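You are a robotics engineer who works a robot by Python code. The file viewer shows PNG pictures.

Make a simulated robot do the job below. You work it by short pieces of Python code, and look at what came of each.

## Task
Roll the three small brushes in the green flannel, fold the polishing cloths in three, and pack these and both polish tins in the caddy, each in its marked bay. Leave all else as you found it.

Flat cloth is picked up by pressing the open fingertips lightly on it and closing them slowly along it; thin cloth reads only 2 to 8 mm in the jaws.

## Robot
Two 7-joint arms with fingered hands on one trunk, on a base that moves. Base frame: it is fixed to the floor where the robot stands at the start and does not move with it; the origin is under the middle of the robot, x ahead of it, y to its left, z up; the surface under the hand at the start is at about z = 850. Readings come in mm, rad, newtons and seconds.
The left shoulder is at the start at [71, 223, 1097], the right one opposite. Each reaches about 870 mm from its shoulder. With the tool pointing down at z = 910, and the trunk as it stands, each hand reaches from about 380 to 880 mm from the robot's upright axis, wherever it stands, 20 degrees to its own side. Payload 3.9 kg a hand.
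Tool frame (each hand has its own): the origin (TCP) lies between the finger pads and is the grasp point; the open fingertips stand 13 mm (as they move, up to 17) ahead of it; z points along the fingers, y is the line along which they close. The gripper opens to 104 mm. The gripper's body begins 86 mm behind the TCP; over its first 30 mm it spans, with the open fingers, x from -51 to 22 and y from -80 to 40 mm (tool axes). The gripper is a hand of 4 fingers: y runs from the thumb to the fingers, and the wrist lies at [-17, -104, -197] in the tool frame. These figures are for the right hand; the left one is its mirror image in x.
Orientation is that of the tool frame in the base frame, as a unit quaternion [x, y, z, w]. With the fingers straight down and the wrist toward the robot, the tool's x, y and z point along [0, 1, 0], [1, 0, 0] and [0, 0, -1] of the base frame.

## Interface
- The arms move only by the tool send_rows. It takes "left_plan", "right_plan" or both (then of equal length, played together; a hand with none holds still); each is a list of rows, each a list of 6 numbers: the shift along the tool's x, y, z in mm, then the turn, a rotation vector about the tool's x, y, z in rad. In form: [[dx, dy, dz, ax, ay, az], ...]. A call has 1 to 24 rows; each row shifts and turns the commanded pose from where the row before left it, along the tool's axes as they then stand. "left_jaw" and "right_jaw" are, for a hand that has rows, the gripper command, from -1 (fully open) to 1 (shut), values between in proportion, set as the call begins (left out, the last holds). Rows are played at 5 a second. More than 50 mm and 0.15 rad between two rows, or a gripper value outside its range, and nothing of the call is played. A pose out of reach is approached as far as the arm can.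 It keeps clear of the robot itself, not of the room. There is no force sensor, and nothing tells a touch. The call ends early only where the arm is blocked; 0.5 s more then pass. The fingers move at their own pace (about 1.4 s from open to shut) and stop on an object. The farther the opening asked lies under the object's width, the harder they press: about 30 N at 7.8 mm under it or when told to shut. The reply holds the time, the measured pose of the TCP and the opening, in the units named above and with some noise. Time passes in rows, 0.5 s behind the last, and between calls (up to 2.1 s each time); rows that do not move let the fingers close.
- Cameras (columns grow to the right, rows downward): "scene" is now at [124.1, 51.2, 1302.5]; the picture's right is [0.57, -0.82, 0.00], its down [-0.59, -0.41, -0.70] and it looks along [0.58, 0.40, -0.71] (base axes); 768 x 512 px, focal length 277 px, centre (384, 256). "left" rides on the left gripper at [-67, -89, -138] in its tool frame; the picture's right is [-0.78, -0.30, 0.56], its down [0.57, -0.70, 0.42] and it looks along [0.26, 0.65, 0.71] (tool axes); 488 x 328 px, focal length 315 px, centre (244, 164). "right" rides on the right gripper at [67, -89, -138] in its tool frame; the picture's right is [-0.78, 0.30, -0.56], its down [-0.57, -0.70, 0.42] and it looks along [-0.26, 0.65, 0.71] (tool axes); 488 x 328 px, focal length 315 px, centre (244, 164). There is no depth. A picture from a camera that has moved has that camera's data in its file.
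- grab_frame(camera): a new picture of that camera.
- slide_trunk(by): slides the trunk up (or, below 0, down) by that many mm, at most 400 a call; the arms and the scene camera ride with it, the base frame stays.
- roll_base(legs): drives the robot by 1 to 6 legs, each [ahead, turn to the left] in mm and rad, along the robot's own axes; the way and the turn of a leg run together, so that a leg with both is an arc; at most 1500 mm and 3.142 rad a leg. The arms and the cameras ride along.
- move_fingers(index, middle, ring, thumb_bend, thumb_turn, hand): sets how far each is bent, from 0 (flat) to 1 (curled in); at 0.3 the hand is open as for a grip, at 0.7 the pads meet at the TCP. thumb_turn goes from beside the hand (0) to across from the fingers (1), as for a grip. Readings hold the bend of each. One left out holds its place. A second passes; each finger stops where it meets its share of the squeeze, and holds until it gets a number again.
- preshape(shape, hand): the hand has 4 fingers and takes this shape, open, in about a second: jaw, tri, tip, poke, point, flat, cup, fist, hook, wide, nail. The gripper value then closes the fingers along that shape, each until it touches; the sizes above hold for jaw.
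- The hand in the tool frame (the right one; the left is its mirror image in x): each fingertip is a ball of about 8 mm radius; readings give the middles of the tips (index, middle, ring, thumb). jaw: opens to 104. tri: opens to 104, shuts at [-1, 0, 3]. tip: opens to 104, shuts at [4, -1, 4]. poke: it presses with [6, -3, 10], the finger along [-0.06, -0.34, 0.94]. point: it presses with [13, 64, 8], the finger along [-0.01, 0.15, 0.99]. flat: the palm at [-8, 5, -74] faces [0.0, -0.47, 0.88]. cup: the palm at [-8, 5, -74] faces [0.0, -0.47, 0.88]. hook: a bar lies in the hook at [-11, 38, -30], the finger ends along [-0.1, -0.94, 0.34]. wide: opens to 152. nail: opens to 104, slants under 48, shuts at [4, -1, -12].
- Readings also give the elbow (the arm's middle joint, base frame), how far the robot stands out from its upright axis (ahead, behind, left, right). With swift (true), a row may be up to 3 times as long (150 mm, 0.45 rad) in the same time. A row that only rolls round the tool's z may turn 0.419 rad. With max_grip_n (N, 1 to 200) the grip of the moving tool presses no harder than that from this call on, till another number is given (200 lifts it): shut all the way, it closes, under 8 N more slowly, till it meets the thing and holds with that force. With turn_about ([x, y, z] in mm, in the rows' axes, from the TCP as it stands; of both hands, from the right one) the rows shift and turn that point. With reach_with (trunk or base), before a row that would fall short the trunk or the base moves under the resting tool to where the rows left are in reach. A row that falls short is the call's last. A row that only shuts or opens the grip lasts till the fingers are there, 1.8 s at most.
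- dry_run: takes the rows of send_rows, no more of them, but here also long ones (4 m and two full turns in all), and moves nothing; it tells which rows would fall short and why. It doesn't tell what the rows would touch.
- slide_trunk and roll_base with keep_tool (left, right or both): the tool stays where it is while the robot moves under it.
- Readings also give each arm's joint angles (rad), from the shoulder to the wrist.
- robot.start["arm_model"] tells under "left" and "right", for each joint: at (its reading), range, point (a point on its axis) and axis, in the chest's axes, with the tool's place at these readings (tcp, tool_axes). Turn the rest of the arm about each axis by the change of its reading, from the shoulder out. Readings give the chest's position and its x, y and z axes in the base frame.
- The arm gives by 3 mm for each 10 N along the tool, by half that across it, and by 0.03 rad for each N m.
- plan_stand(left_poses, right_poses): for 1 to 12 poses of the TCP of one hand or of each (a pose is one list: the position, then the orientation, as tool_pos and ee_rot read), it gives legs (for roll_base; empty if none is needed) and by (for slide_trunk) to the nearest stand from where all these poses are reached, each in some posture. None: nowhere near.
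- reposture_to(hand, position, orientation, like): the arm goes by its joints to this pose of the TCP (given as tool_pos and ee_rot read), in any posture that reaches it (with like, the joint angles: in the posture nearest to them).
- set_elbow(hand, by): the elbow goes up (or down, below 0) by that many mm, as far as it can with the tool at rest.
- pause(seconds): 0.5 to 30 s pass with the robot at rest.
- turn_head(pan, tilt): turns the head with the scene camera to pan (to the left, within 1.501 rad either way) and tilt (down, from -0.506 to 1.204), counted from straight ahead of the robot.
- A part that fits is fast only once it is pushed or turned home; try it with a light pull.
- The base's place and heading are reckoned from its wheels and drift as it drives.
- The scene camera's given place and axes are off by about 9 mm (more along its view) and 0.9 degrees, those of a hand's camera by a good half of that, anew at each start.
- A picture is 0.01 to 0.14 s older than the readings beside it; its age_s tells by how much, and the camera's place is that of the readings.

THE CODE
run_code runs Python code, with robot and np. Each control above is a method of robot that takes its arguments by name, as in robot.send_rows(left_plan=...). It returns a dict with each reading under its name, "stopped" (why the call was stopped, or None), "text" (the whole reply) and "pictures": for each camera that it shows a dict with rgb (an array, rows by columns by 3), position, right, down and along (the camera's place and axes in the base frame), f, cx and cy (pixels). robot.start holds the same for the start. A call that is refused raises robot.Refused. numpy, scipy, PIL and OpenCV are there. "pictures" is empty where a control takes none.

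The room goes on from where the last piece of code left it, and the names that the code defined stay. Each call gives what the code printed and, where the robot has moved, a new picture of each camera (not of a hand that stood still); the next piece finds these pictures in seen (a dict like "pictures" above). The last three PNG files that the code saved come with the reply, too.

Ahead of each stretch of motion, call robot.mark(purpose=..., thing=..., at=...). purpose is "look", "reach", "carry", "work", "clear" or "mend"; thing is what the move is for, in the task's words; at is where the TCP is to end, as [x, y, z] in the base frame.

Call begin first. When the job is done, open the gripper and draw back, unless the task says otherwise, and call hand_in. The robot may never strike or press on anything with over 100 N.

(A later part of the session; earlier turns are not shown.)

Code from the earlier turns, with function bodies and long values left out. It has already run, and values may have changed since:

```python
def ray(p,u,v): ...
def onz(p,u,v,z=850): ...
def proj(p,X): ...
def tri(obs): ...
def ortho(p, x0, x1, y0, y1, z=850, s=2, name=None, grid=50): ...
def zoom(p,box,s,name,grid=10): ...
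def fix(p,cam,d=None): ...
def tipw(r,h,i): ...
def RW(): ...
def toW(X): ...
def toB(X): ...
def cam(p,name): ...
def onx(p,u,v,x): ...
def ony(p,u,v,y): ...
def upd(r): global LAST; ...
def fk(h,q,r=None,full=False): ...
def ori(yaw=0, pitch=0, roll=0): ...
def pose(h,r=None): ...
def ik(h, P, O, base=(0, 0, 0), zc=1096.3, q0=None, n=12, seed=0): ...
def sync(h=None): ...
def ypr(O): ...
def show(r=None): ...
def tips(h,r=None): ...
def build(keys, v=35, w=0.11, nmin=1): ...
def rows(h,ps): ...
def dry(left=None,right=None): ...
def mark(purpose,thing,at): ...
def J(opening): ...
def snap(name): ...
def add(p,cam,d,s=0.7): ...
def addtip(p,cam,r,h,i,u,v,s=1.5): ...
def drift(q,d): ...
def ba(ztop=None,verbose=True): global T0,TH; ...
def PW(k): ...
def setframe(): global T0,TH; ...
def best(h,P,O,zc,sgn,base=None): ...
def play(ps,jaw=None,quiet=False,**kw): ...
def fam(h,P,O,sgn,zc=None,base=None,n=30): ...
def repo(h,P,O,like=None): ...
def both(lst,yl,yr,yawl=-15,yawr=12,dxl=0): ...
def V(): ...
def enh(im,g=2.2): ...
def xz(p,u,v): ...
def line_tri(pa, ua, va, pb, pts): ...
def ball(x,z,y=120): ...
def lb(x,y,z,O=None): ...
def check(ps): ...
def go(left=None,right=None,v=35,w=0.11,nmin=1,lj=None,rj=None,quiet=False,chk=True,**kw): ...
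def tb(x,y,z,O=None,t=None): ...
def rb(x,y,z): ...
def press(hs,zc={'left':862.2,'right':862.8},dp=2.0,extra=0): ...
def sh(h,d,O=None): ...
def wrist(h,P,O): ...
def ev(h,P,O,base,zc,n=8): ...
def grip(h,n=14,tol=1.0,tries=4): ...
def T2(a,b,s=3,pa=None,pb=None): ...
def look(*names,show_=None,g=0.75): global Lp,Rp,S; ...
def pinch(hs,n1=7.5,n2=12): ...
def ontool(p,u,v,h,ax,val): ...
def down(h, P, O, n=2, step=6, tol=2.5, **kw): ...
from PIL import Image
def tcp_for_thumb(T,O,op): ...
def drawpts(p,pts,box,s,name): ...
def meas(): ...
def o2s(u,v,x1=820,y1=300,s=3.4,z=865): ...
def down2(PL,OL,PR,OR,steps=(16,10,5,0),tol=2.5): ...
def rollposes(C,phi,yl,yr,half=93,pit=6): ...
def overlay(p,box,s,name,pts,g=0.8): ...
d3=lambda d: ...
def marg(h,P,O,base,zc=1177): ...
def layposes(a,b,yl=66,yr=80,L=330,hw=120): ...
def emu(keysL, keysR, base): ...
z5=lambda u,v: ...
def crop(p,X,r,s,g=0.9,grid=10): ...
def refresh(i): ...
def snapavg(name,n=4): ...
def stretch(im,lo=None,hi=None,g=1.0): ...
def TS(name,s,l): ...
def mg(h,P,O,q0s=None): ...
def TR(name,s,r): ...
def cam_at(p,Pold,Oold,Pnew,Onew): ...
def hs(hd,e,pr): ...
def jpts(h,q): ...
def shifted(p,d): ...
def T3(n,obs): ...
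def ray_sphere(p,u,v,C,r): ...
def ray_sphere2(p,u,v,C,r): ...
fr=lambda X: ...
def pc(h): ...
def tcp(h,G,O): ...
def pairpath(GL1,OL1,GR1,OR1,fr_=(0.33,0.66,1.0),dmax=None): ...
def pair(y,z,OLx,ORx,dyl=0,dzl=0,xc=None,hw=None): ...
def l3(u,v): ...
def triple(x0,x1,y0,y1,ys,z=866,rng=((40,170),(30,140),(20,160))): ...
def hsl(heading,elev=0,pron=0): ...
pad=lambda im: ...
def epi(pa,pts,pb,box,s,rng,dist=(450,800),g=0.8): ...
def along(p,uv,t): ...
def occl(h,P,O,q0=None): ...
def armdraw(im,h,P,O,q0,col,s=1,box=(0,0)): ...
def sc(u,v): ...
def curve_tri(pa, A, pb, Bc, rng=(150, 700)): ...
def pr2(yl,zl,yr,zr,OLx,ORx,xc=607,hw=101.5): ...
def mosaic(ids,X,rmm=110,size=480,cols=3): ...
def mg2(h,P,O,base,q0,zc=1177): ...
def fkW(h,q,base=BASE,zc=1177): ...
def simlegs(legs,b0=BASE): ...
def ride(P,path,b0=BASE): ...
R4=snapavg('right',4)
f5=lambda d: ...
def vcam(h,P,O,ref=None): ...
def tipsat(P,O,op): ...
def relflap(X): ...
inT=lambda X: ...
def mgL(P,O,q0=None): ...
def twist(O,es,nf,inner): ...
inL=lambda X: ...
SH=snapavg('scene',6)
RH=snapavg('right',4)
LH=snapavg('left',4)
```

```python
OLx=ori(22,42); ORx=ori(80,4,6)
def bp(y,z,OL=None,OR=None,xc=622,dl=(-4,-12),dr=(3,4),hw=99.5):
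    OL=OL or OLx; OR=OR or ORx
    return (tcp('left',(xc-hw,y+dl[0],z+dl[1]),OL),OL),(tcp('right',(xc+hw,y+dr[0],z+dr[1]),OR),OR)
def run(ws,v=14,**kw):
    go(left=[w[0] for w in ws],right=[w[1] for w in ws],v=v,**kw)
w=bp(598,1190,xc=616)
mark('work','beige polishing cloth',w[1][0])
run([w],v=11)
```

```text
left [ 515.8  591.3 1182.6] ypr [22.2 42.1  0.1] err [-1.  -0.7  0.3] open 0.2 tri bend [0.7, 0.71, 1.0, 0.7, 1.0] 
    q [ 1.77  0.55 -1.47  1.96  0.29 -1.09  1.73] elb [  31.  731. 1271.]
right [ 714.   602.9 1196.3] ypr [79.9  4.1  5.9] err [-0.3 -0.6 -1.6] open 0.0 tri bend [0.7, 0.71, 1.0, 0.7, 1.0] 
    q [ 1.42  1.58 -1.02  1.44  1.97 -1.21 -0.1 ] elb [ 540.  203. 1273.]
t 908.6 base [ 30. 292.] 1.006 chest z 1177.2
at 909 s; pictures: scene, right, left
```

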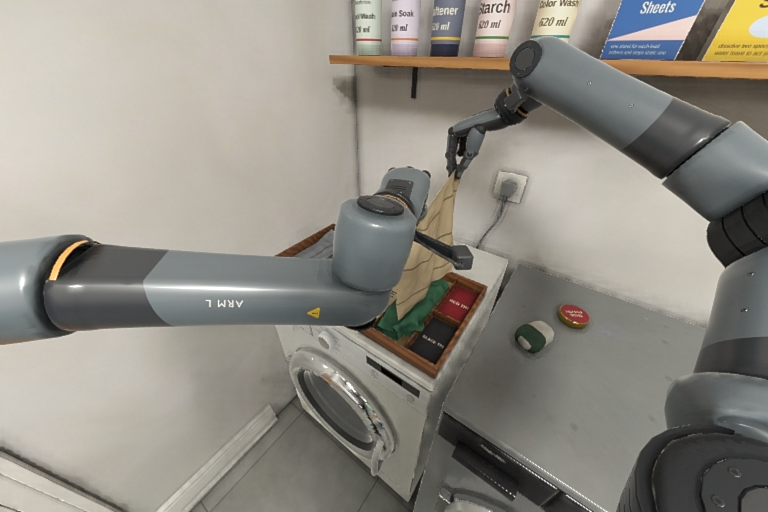

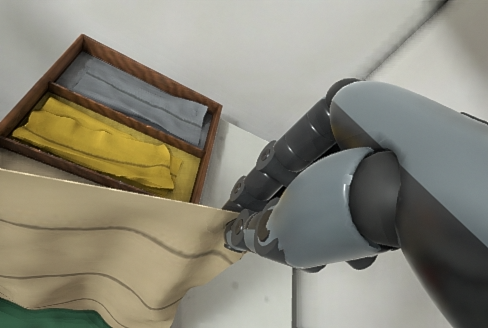

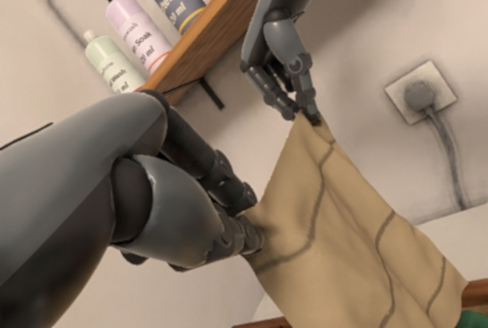

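```python
def views(box=(340,200,470,360),s=7.5):
    global SH,RH,LH
    SH=snapavg('scene',6); RH=snapavg('right',3); LH=snapavg('left',3)
    Image.fromarray(stretch(zoom(SH,box,s,None,grid=5),20,215,0.9)).save('s.png')
    Image.fromarray(stretch(zoom(RH,(0,100,300,328),4.5,None),10,230,0.85)).save('r.png')
    Image.fromarray(stretch(zoom(LH,(200,80,488,328),4.3,None),10,230,0.85)).save('l.png')
views()
```

```text
at 910 s; pictures: s.png, r.png, l.png
```

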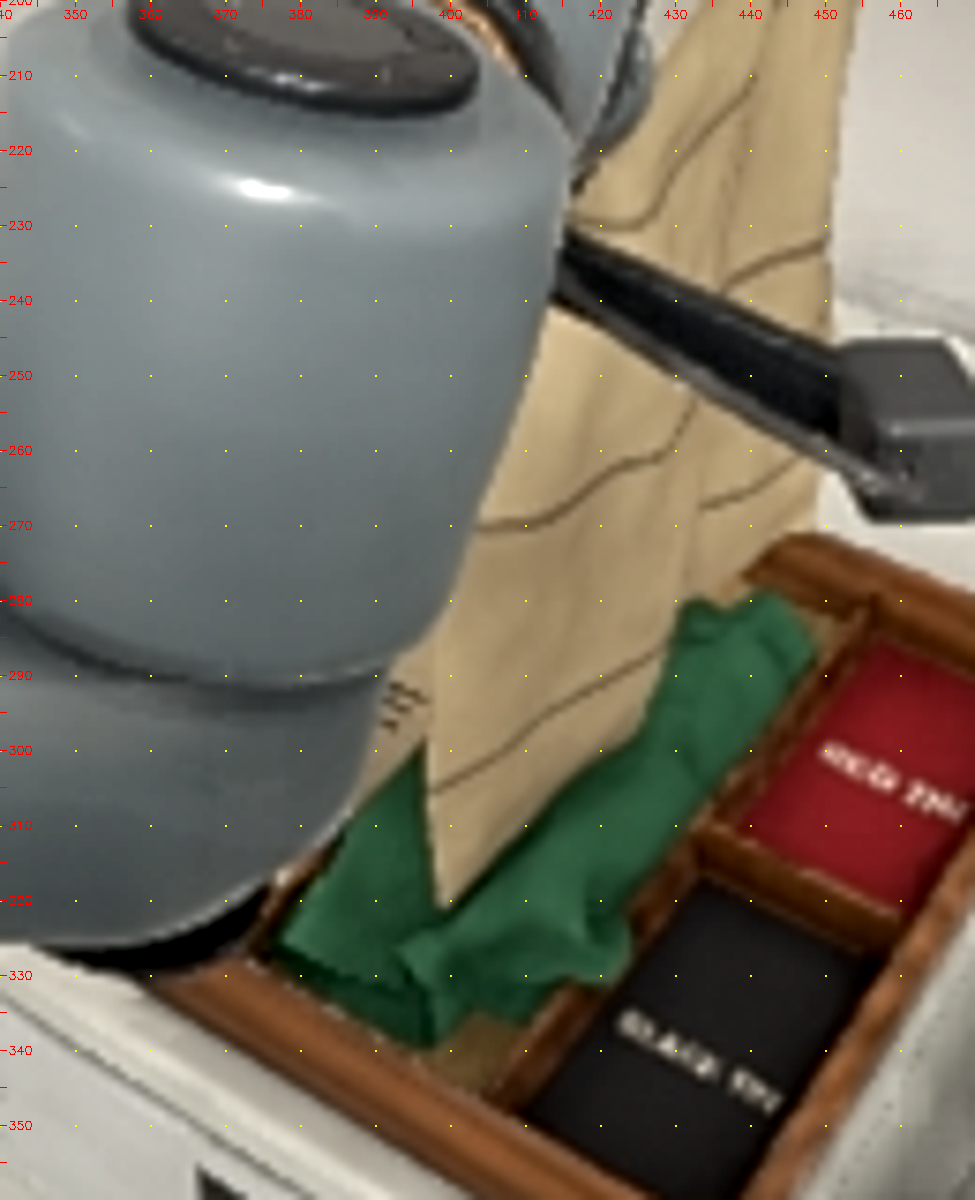

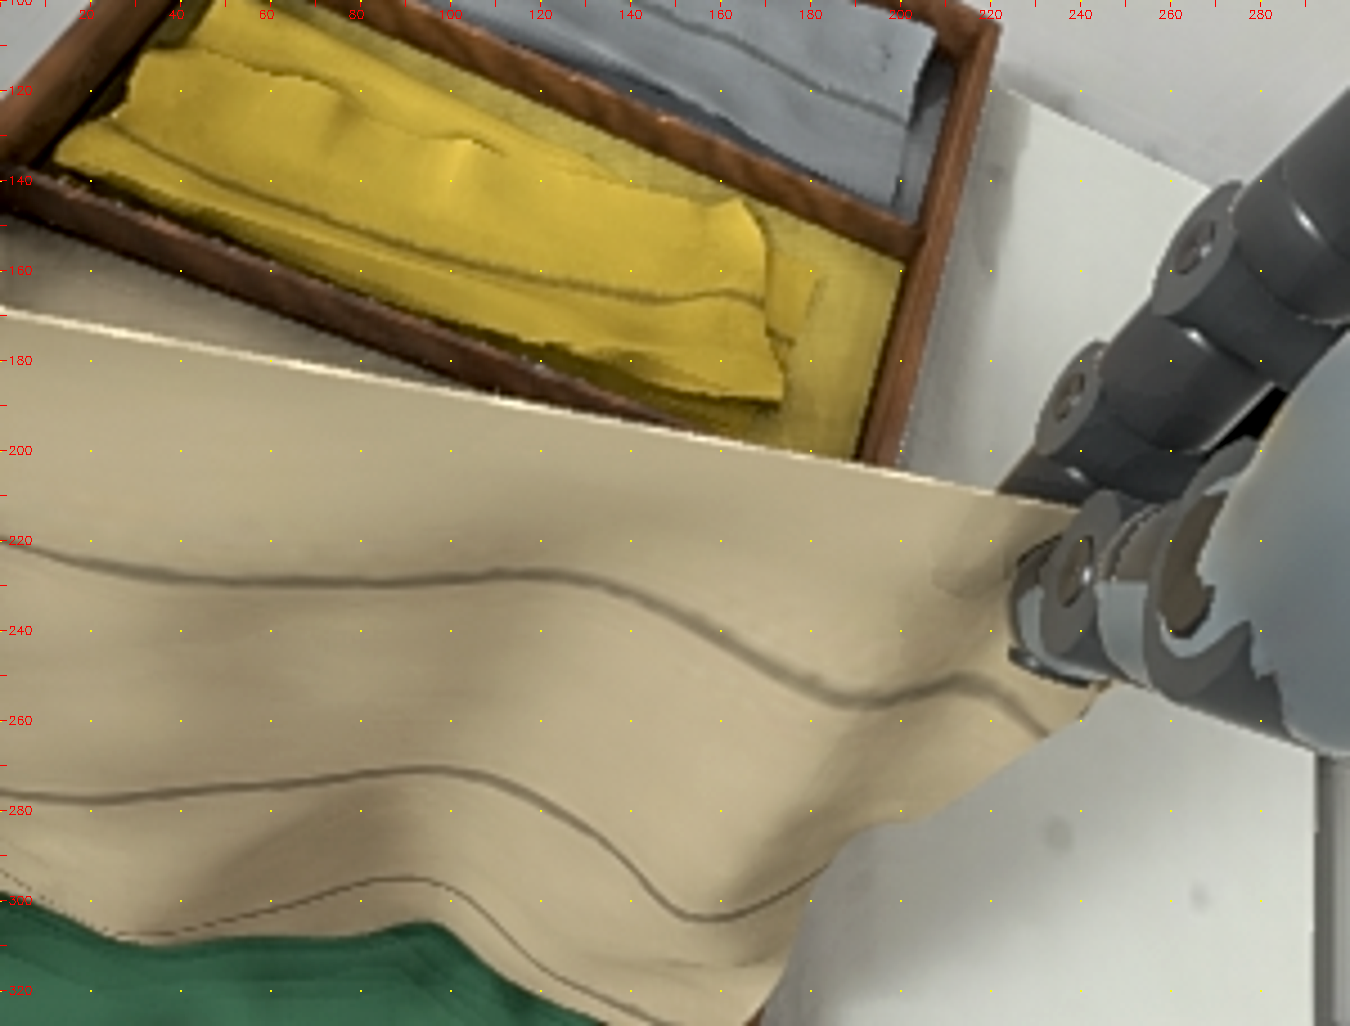

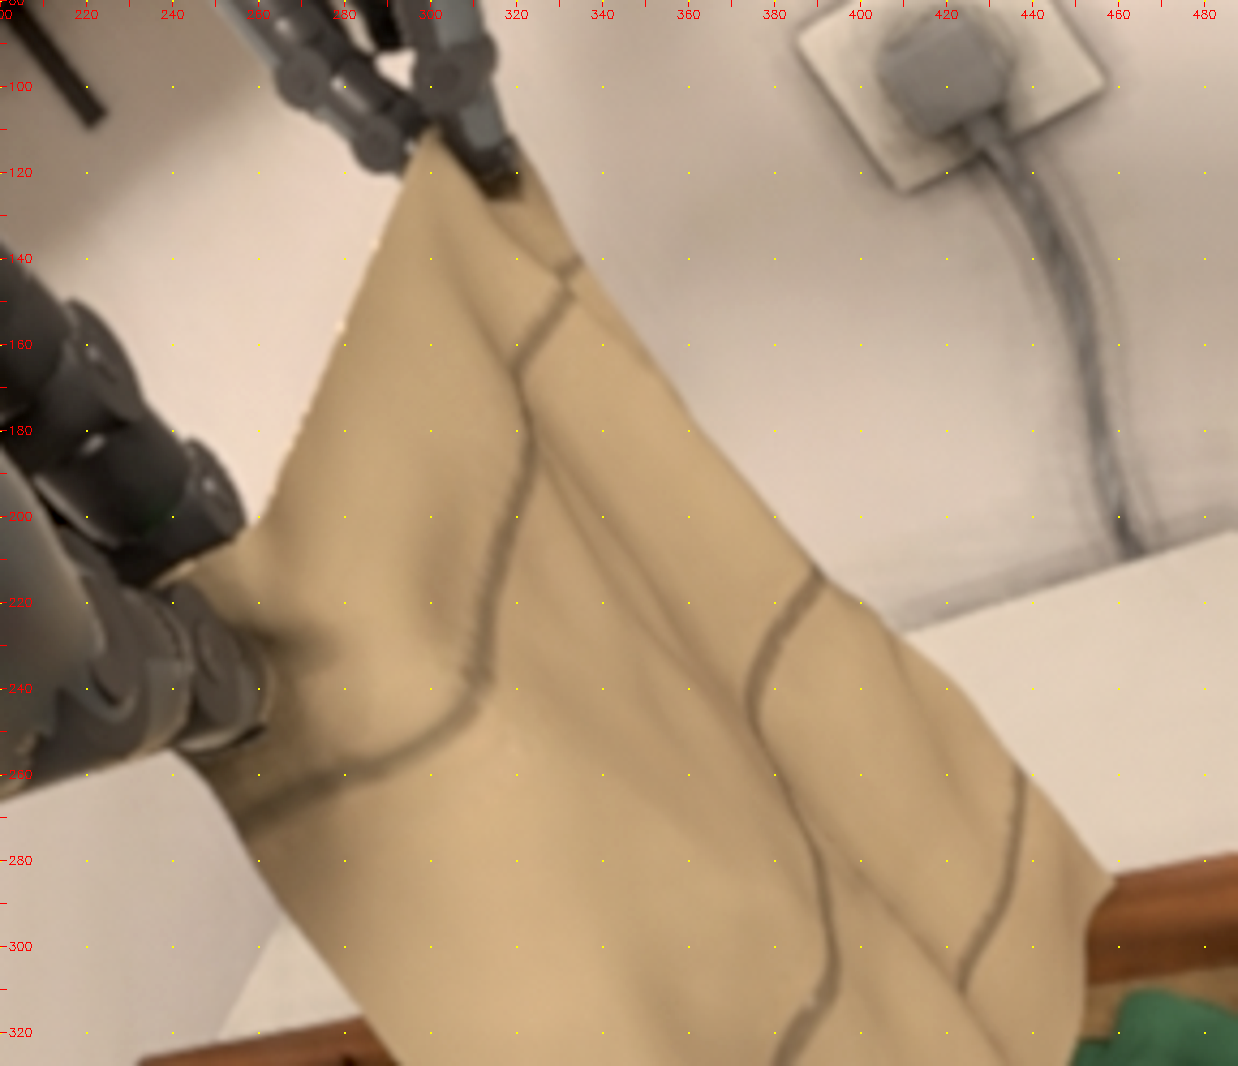

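```python
for o in ([(LH,334,141),(RH,232,263)],[(LH,391,213),(SH,450,232),(RH,184,292)],[(LH,437,259),(SH,449.5,259)],[(LH,459,285),(SH,449,271)]):
    X,e=tri(o); print(X.round(),e)
print('bottom'); Bt=curve_tri(RH,[(0,298),(15,303),(32,310),(60,308),(95,304),(110,315),(130,327)],SH,[(399,321.5),(410,309),(418,302),(425,298),(429,288),(430,281),(436,281),(440,276),(444,272),(449,271)],rng=(300,520))
print('mid stripe'); M=curve_tri(RH,[(0,276),(25,278),(60,274),(95,271),(125,284),(155,304),(175,298)],SH,[(404,270),(413,269),(422,263),(429,260),(433,252),(436,239),(442,235),(450,232)],rng=(200,500))
for uv in ((397.5,305.5),(399,321.5)): print(uv,[ony(SH,*uv,y).round().tolist() for y in (595,605,615,625)])
```

```text
[ 729.  604. 1151.] [array([ 0.6, -0.2]), array([-0. , -1.1])]
[ 737.  607. 1039.] [array([-2.7,  0.6]), array([-1.2, -0.5]), array([-0.6,  7.4])]
[784. 607. 924.] [array([0.9, 0.6]), array([-0.1, -0.4])]
[737. 587. 919.] [array([0.8, 0. ]), array([-0.2, -0.2])]
bottom
(0, 298) [583.9 598.4 913.5] 0.1
(15, 303) [598.2 597.9 908.5] 0.1
(32, 310) [618.4 588.9 942.9] 0.0
(60, 308) [641.2 598.3 931.1] 0.0
(95, 304) [674.1 613.9 912.5] 0.8
(110, 315) [695.9 609.3 898.7] 0.0
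(130, 327) [720.8 599.3 910.7] 0.1
mid stripe
(0, 276) [ 605.2  573.2 1104.3] 0.0
(25, 278) [ 616.6  577.1 1097.4] 0.1
(60, 274) [ 633.   589.  1080.6] 0.1
(95, 271) [ 654.5  604.2 1057.4] 0.0
(125, 284) [ 679.8  600.2 1058.9] 0.1
(155, 304) [ 708.7  592.2 1055.5] 0.4
(175, 298) [ 729.   605.7 1038.9] 0.1
(397.5, 305.5) [[482.0, 595.0, 990.0], [499.0, 605.0, 969.0], [516.0, 615.0, 949.0], [533.0, 625.0, 929.0]]
(399, 321.5) [[492.0, 595.0, 931.0], [510.0, 605.0, 908.0], [527.0, 615.0, 885.0], [545.0, 625.0, 862.0]]
at 910 s; pictures: none, as the robot has not moved
```

```python
ws=[bp(616,1165,xc=613),bp(656,1157,xc=612),bp(692,1137,xc=612),bp(722,1110,xc=612)]
mark('work','beige polishing cloth',ws[-1][1][0])
run(ws,v=11)
views()
```

```text
left [ 511.7  716.2 1101.8] ypr [22.2 42.1  0.1] err [-1.1  0.3 -0.5] open 0.2 tri bend [0.7, 0.71, 1.0, 0.7, 1.0] 
    q [ 1.53  0.68 -1.54  1.8   0.01 -0.78  1.76] elb [ -20.  761. 1210.]
right [ 709.4  727.6 1116.3] ypr [79.9  4.   5.9] err [-0.9  0.1 -1.6] open 0.0 tri bend [0.7, 0.71, 1.0, 0.7, 1.0] 
    q [ 1.43  1.21 -1.13  1.18  1.82 -1.06 -0.08] elb [ 546.  305. 1247.]
t 913.7 base [ 30. 292.] 1.006 chest z 1177.5
at 914 s; pictures: scene, right, left, s.png, r.png, l.png
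```

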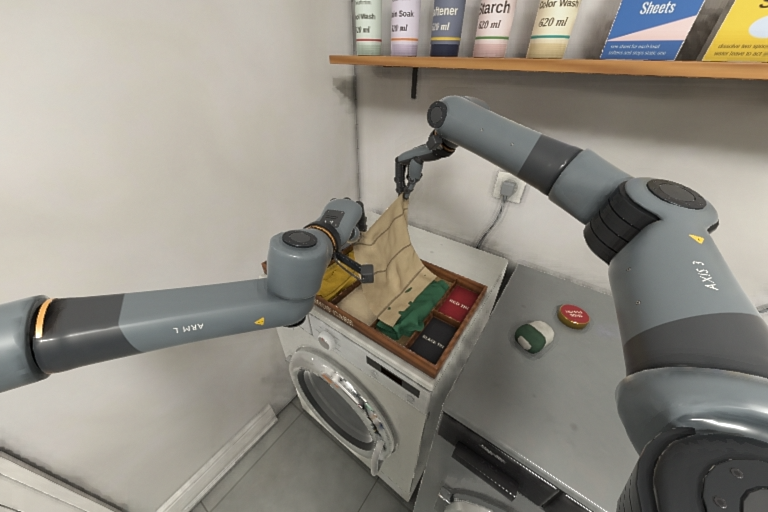

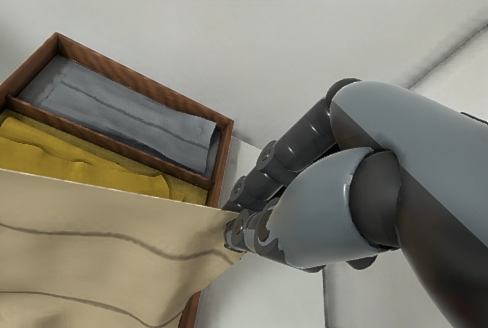

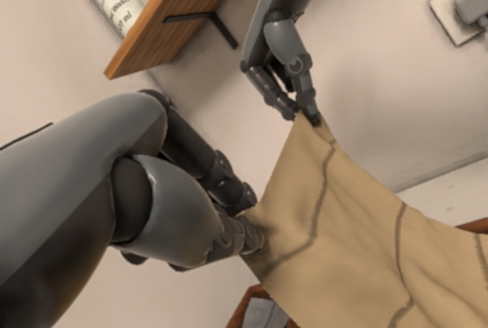

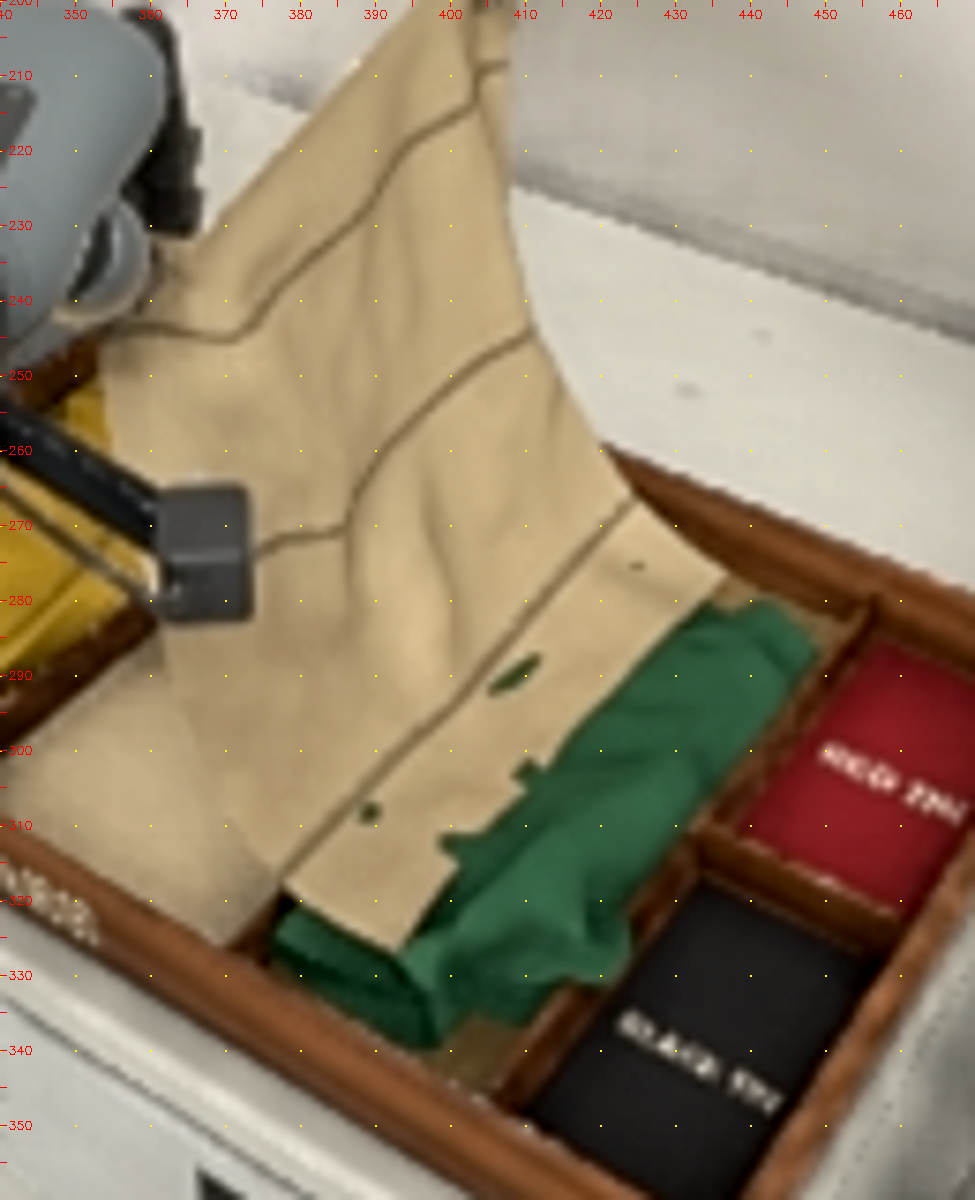

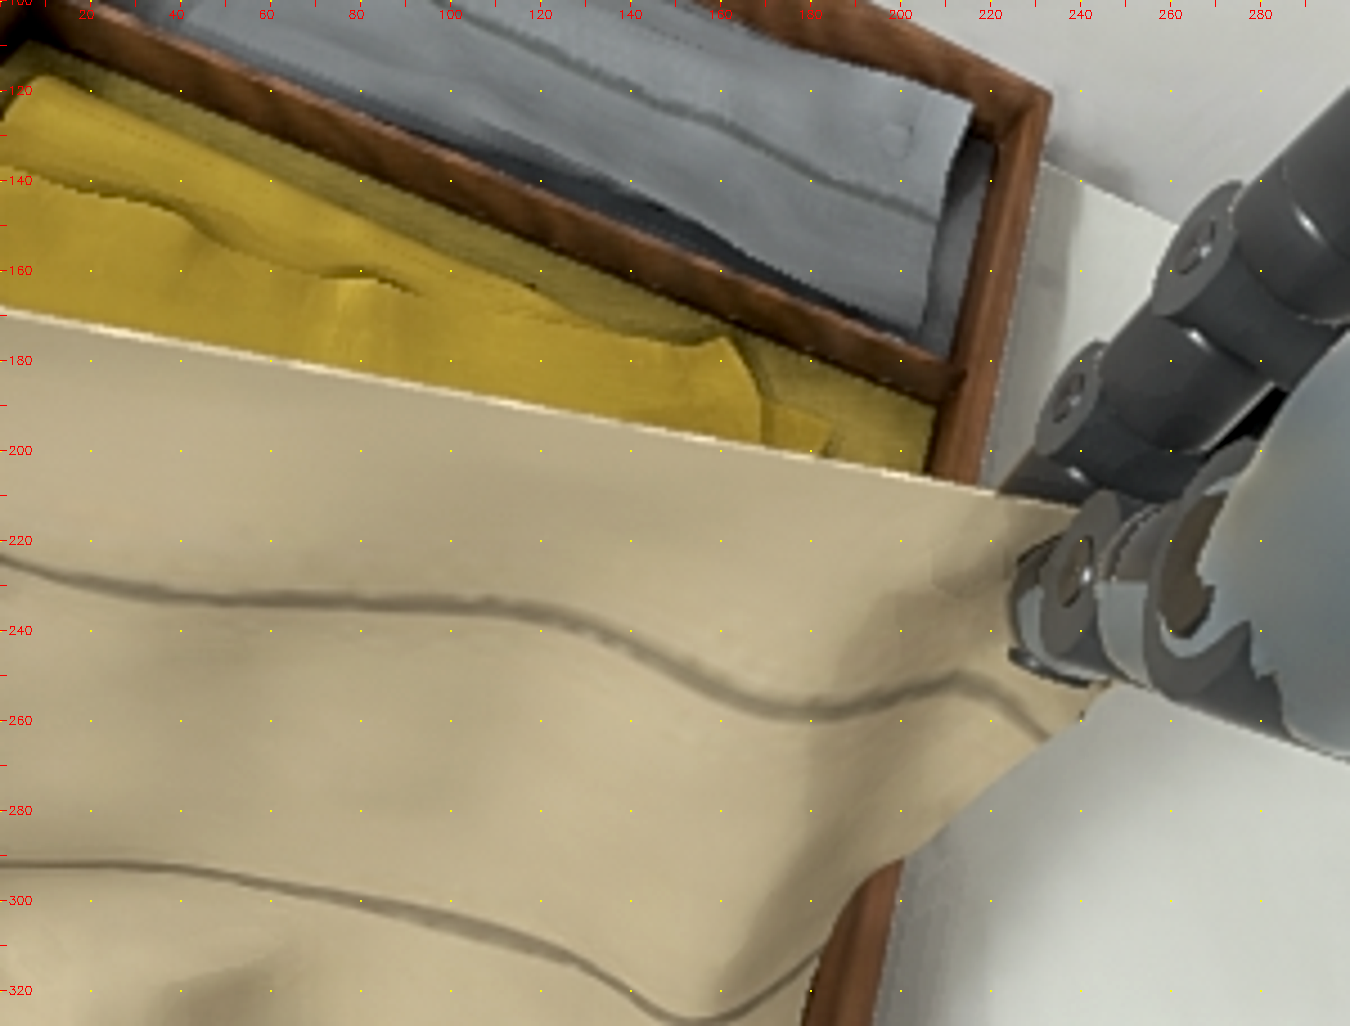

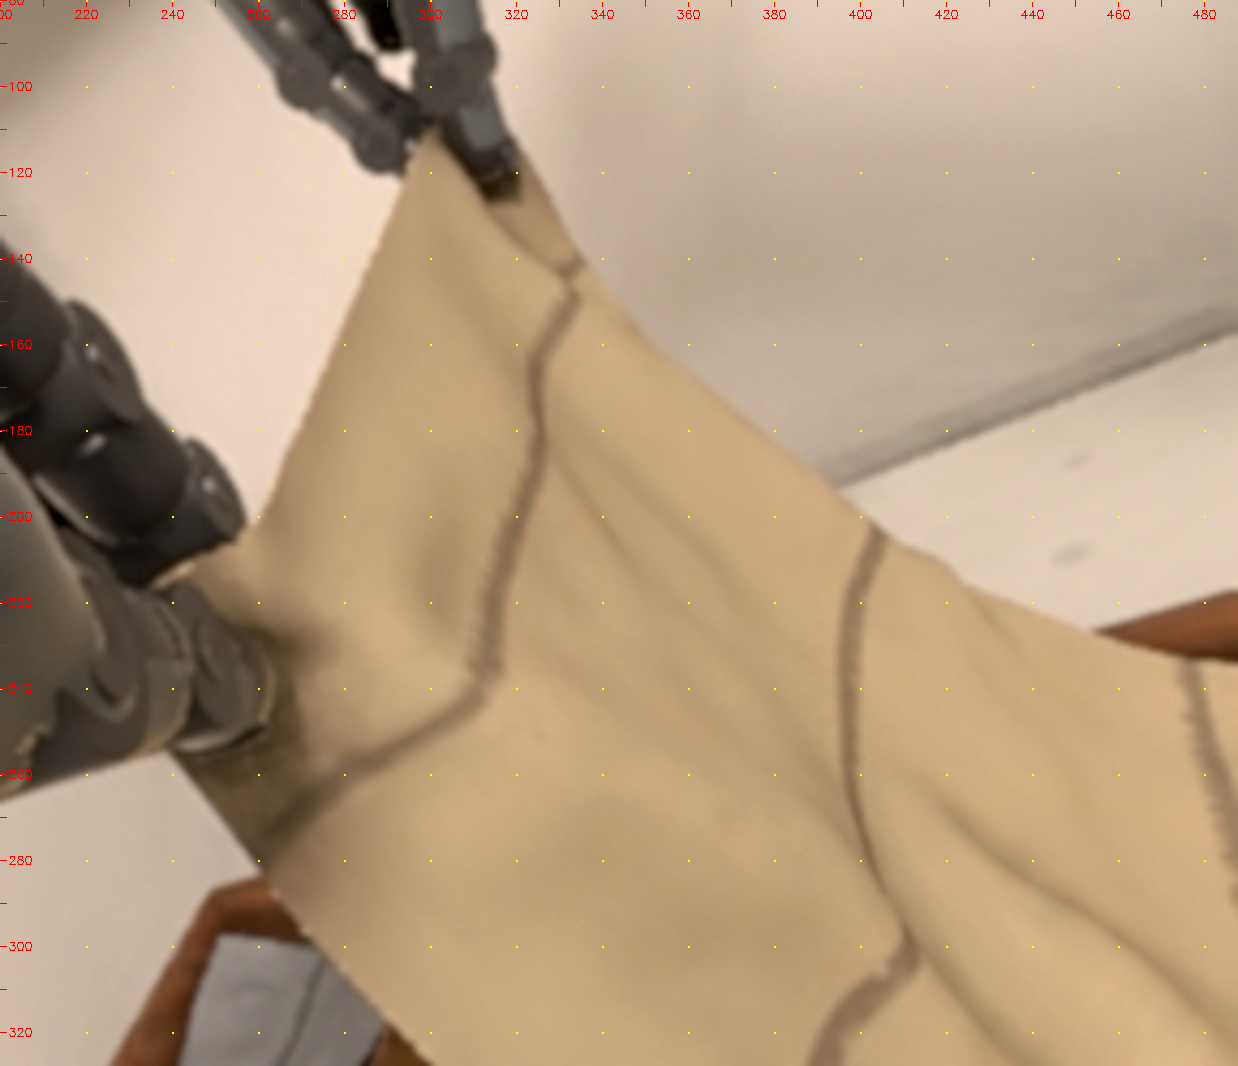

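```python
for uv in ((393.5,327),(437,276.5),(377.5,317),(425,267)): print(uv,onz(SH,*uv,890).round())
S_before=SH
ws=[bp(750,1092,xc=613),bp(776,1072,xc=614)]
mark('work','beige polishing cloth',ws[-1][1][0])
run(ws,v=9)
views()
```

```text
(393.5, 327) [503. 615. 890.]
(437, 276.5) [729. 615. 890.]
(377.5, 317) [505. 663. 890.]
(425, 267) [748. 664. 890.]
left [ 512.5  771.4 1066.6] ypr [22.2 42.1  0.1] err [-2.3  1.4  2.3] open 0.2 tri bend [0.7, 0.71, 1.0, 0.7, 1.0] 
    q [ 1.43  0.69 -1.53  1.65 -0.12 -0.62  1.8 ] elb [ -29.  765. 1180.]
right [ 710.7  782.2 1078.9] ypr [79.9  4.   5.9] err [-1.6  0.7 -1. ] open 0.0 tri bend [0.7, 0.71, 1.0, 0.7, 1.0] 
    q [ 1.45  0.97 -1.13  0.9   1.78 -1.04 -0.17] elb [ 534.  371. 1225.]
t 916.2 base [ 30. 292.] 1.006 chest z 1176.5
at 916 s; pictures: scene, right, left, s.png, r.png, l.png
```

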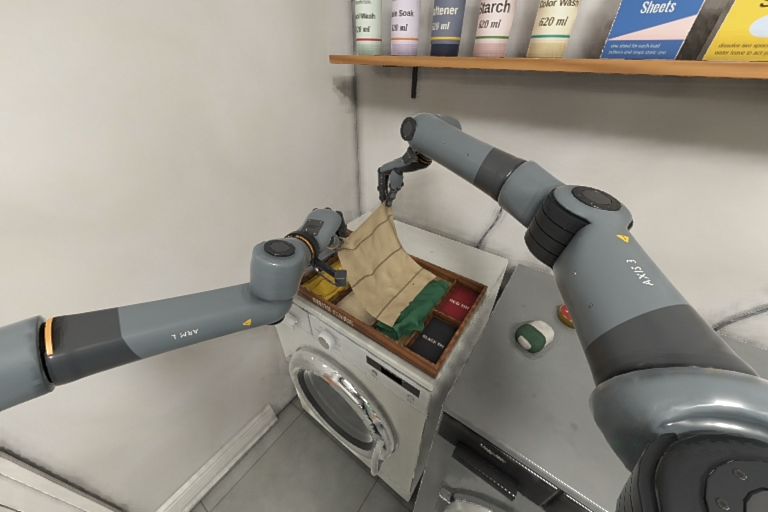

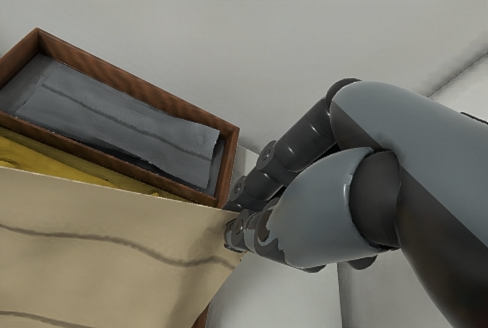

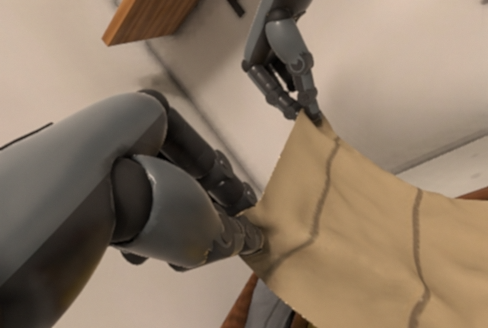

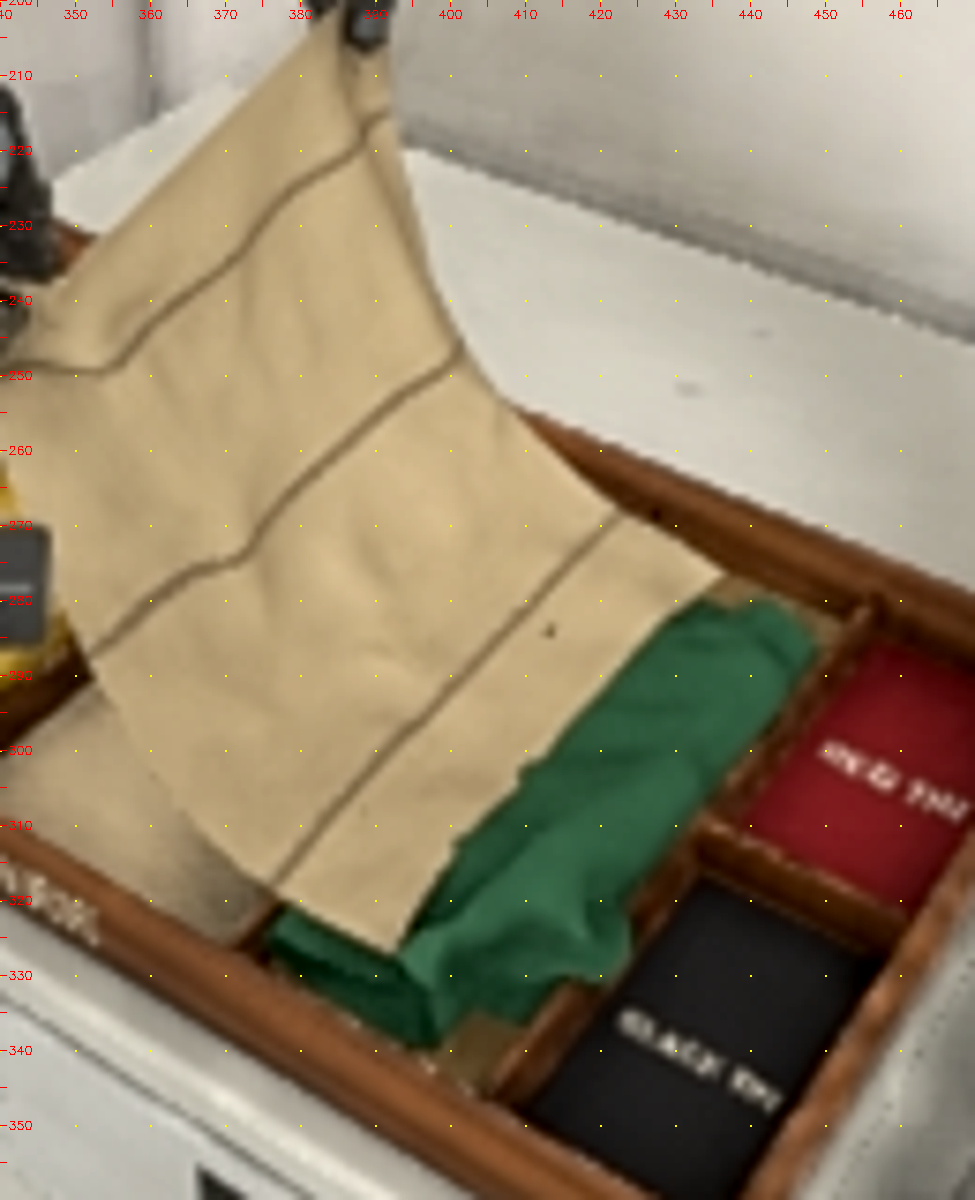

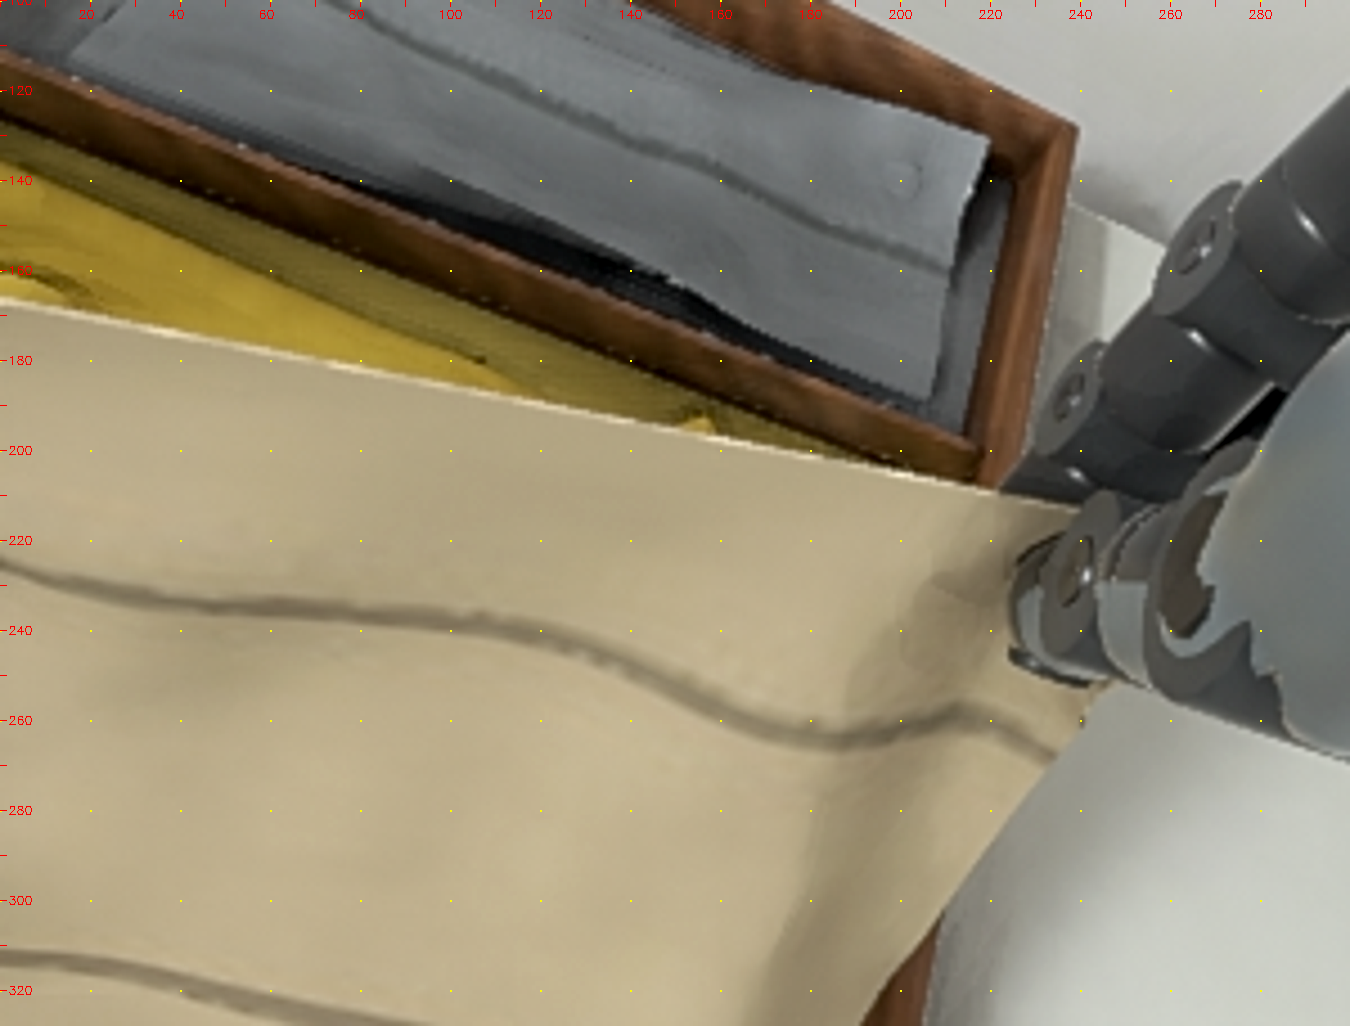

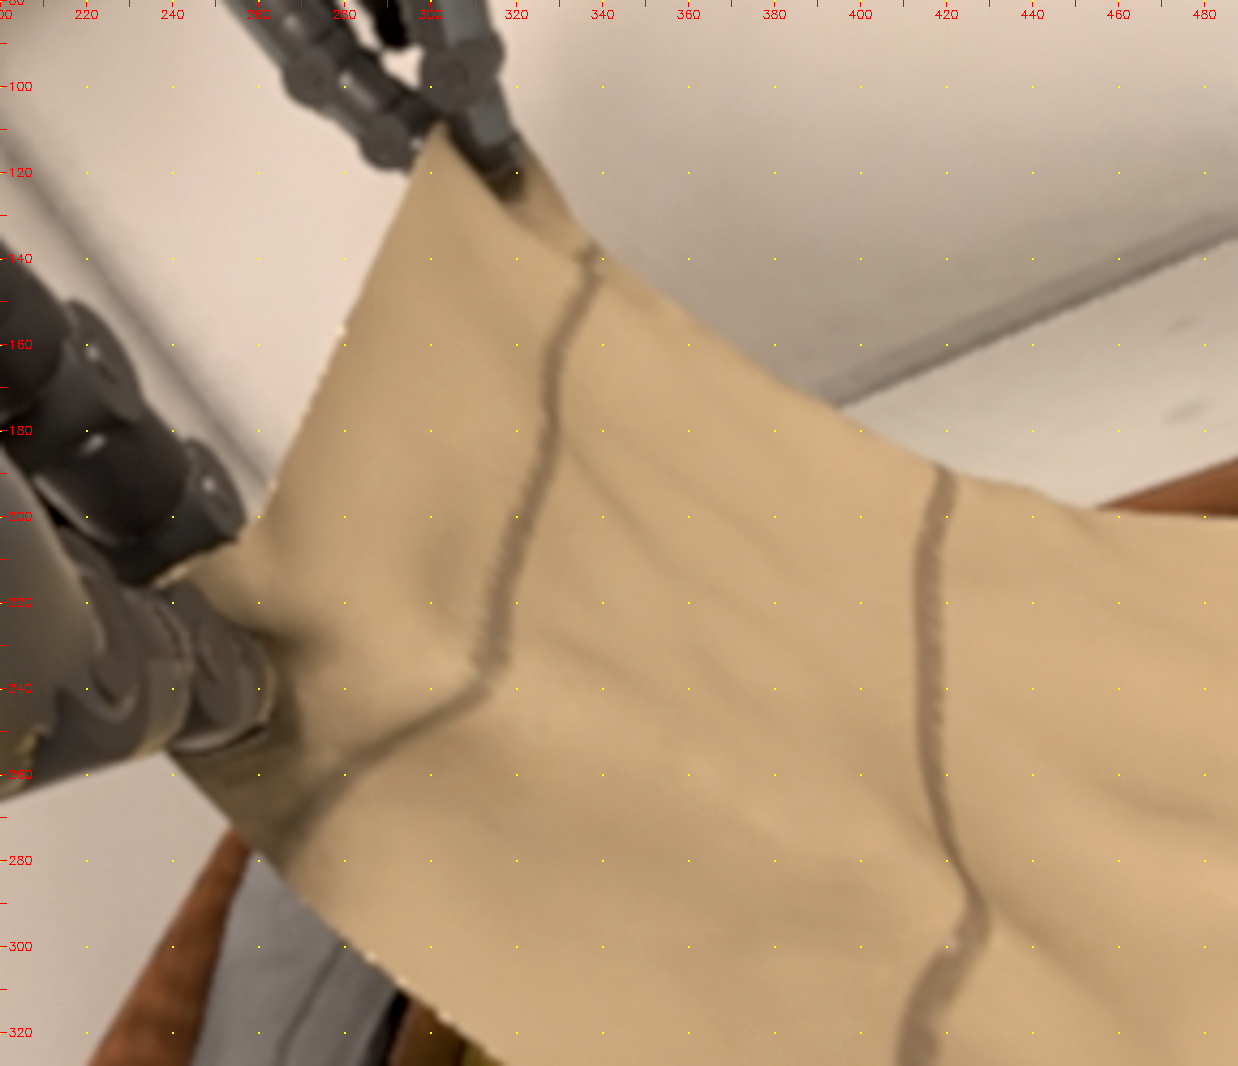

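```python
ws=[bp(792,1096,xc=614)]
mark('work','beige polishing cloth',ws[-1][1][0])
run(ws,v=6)
views(); 
```

```text
left [ 513.3  787.8 1089.2] ypr [22.2 42.1  0.1] err [-1.5  1.8  0.9] open 0.2 tri bend [0.7, 0.71, 1.0, 0.7, 1.0] 
    q [ 1.49  0.72 -1.54  1.64 -0.05 -0.58  1.79] elb [ -31.  766. 1203.]
right [ 712.2  797.2 1102.7] ypr [79.9  4.   5.9] err [-0.1 -0.3 -1.2] open 0.0 tri bend [0.7, 0.71, 1.0, 0.7, 1.0] 
    q [ 1.53  0.86 -1.11  0.7   1.77 -1.1  -0.23] elb [ 509.  401. 1234.]
t 917.9 base [ 30. 292.] 1.006 chest z 1175.5
at 919 s; pictures: scene, right, left, s.png, r.png, l.png
```

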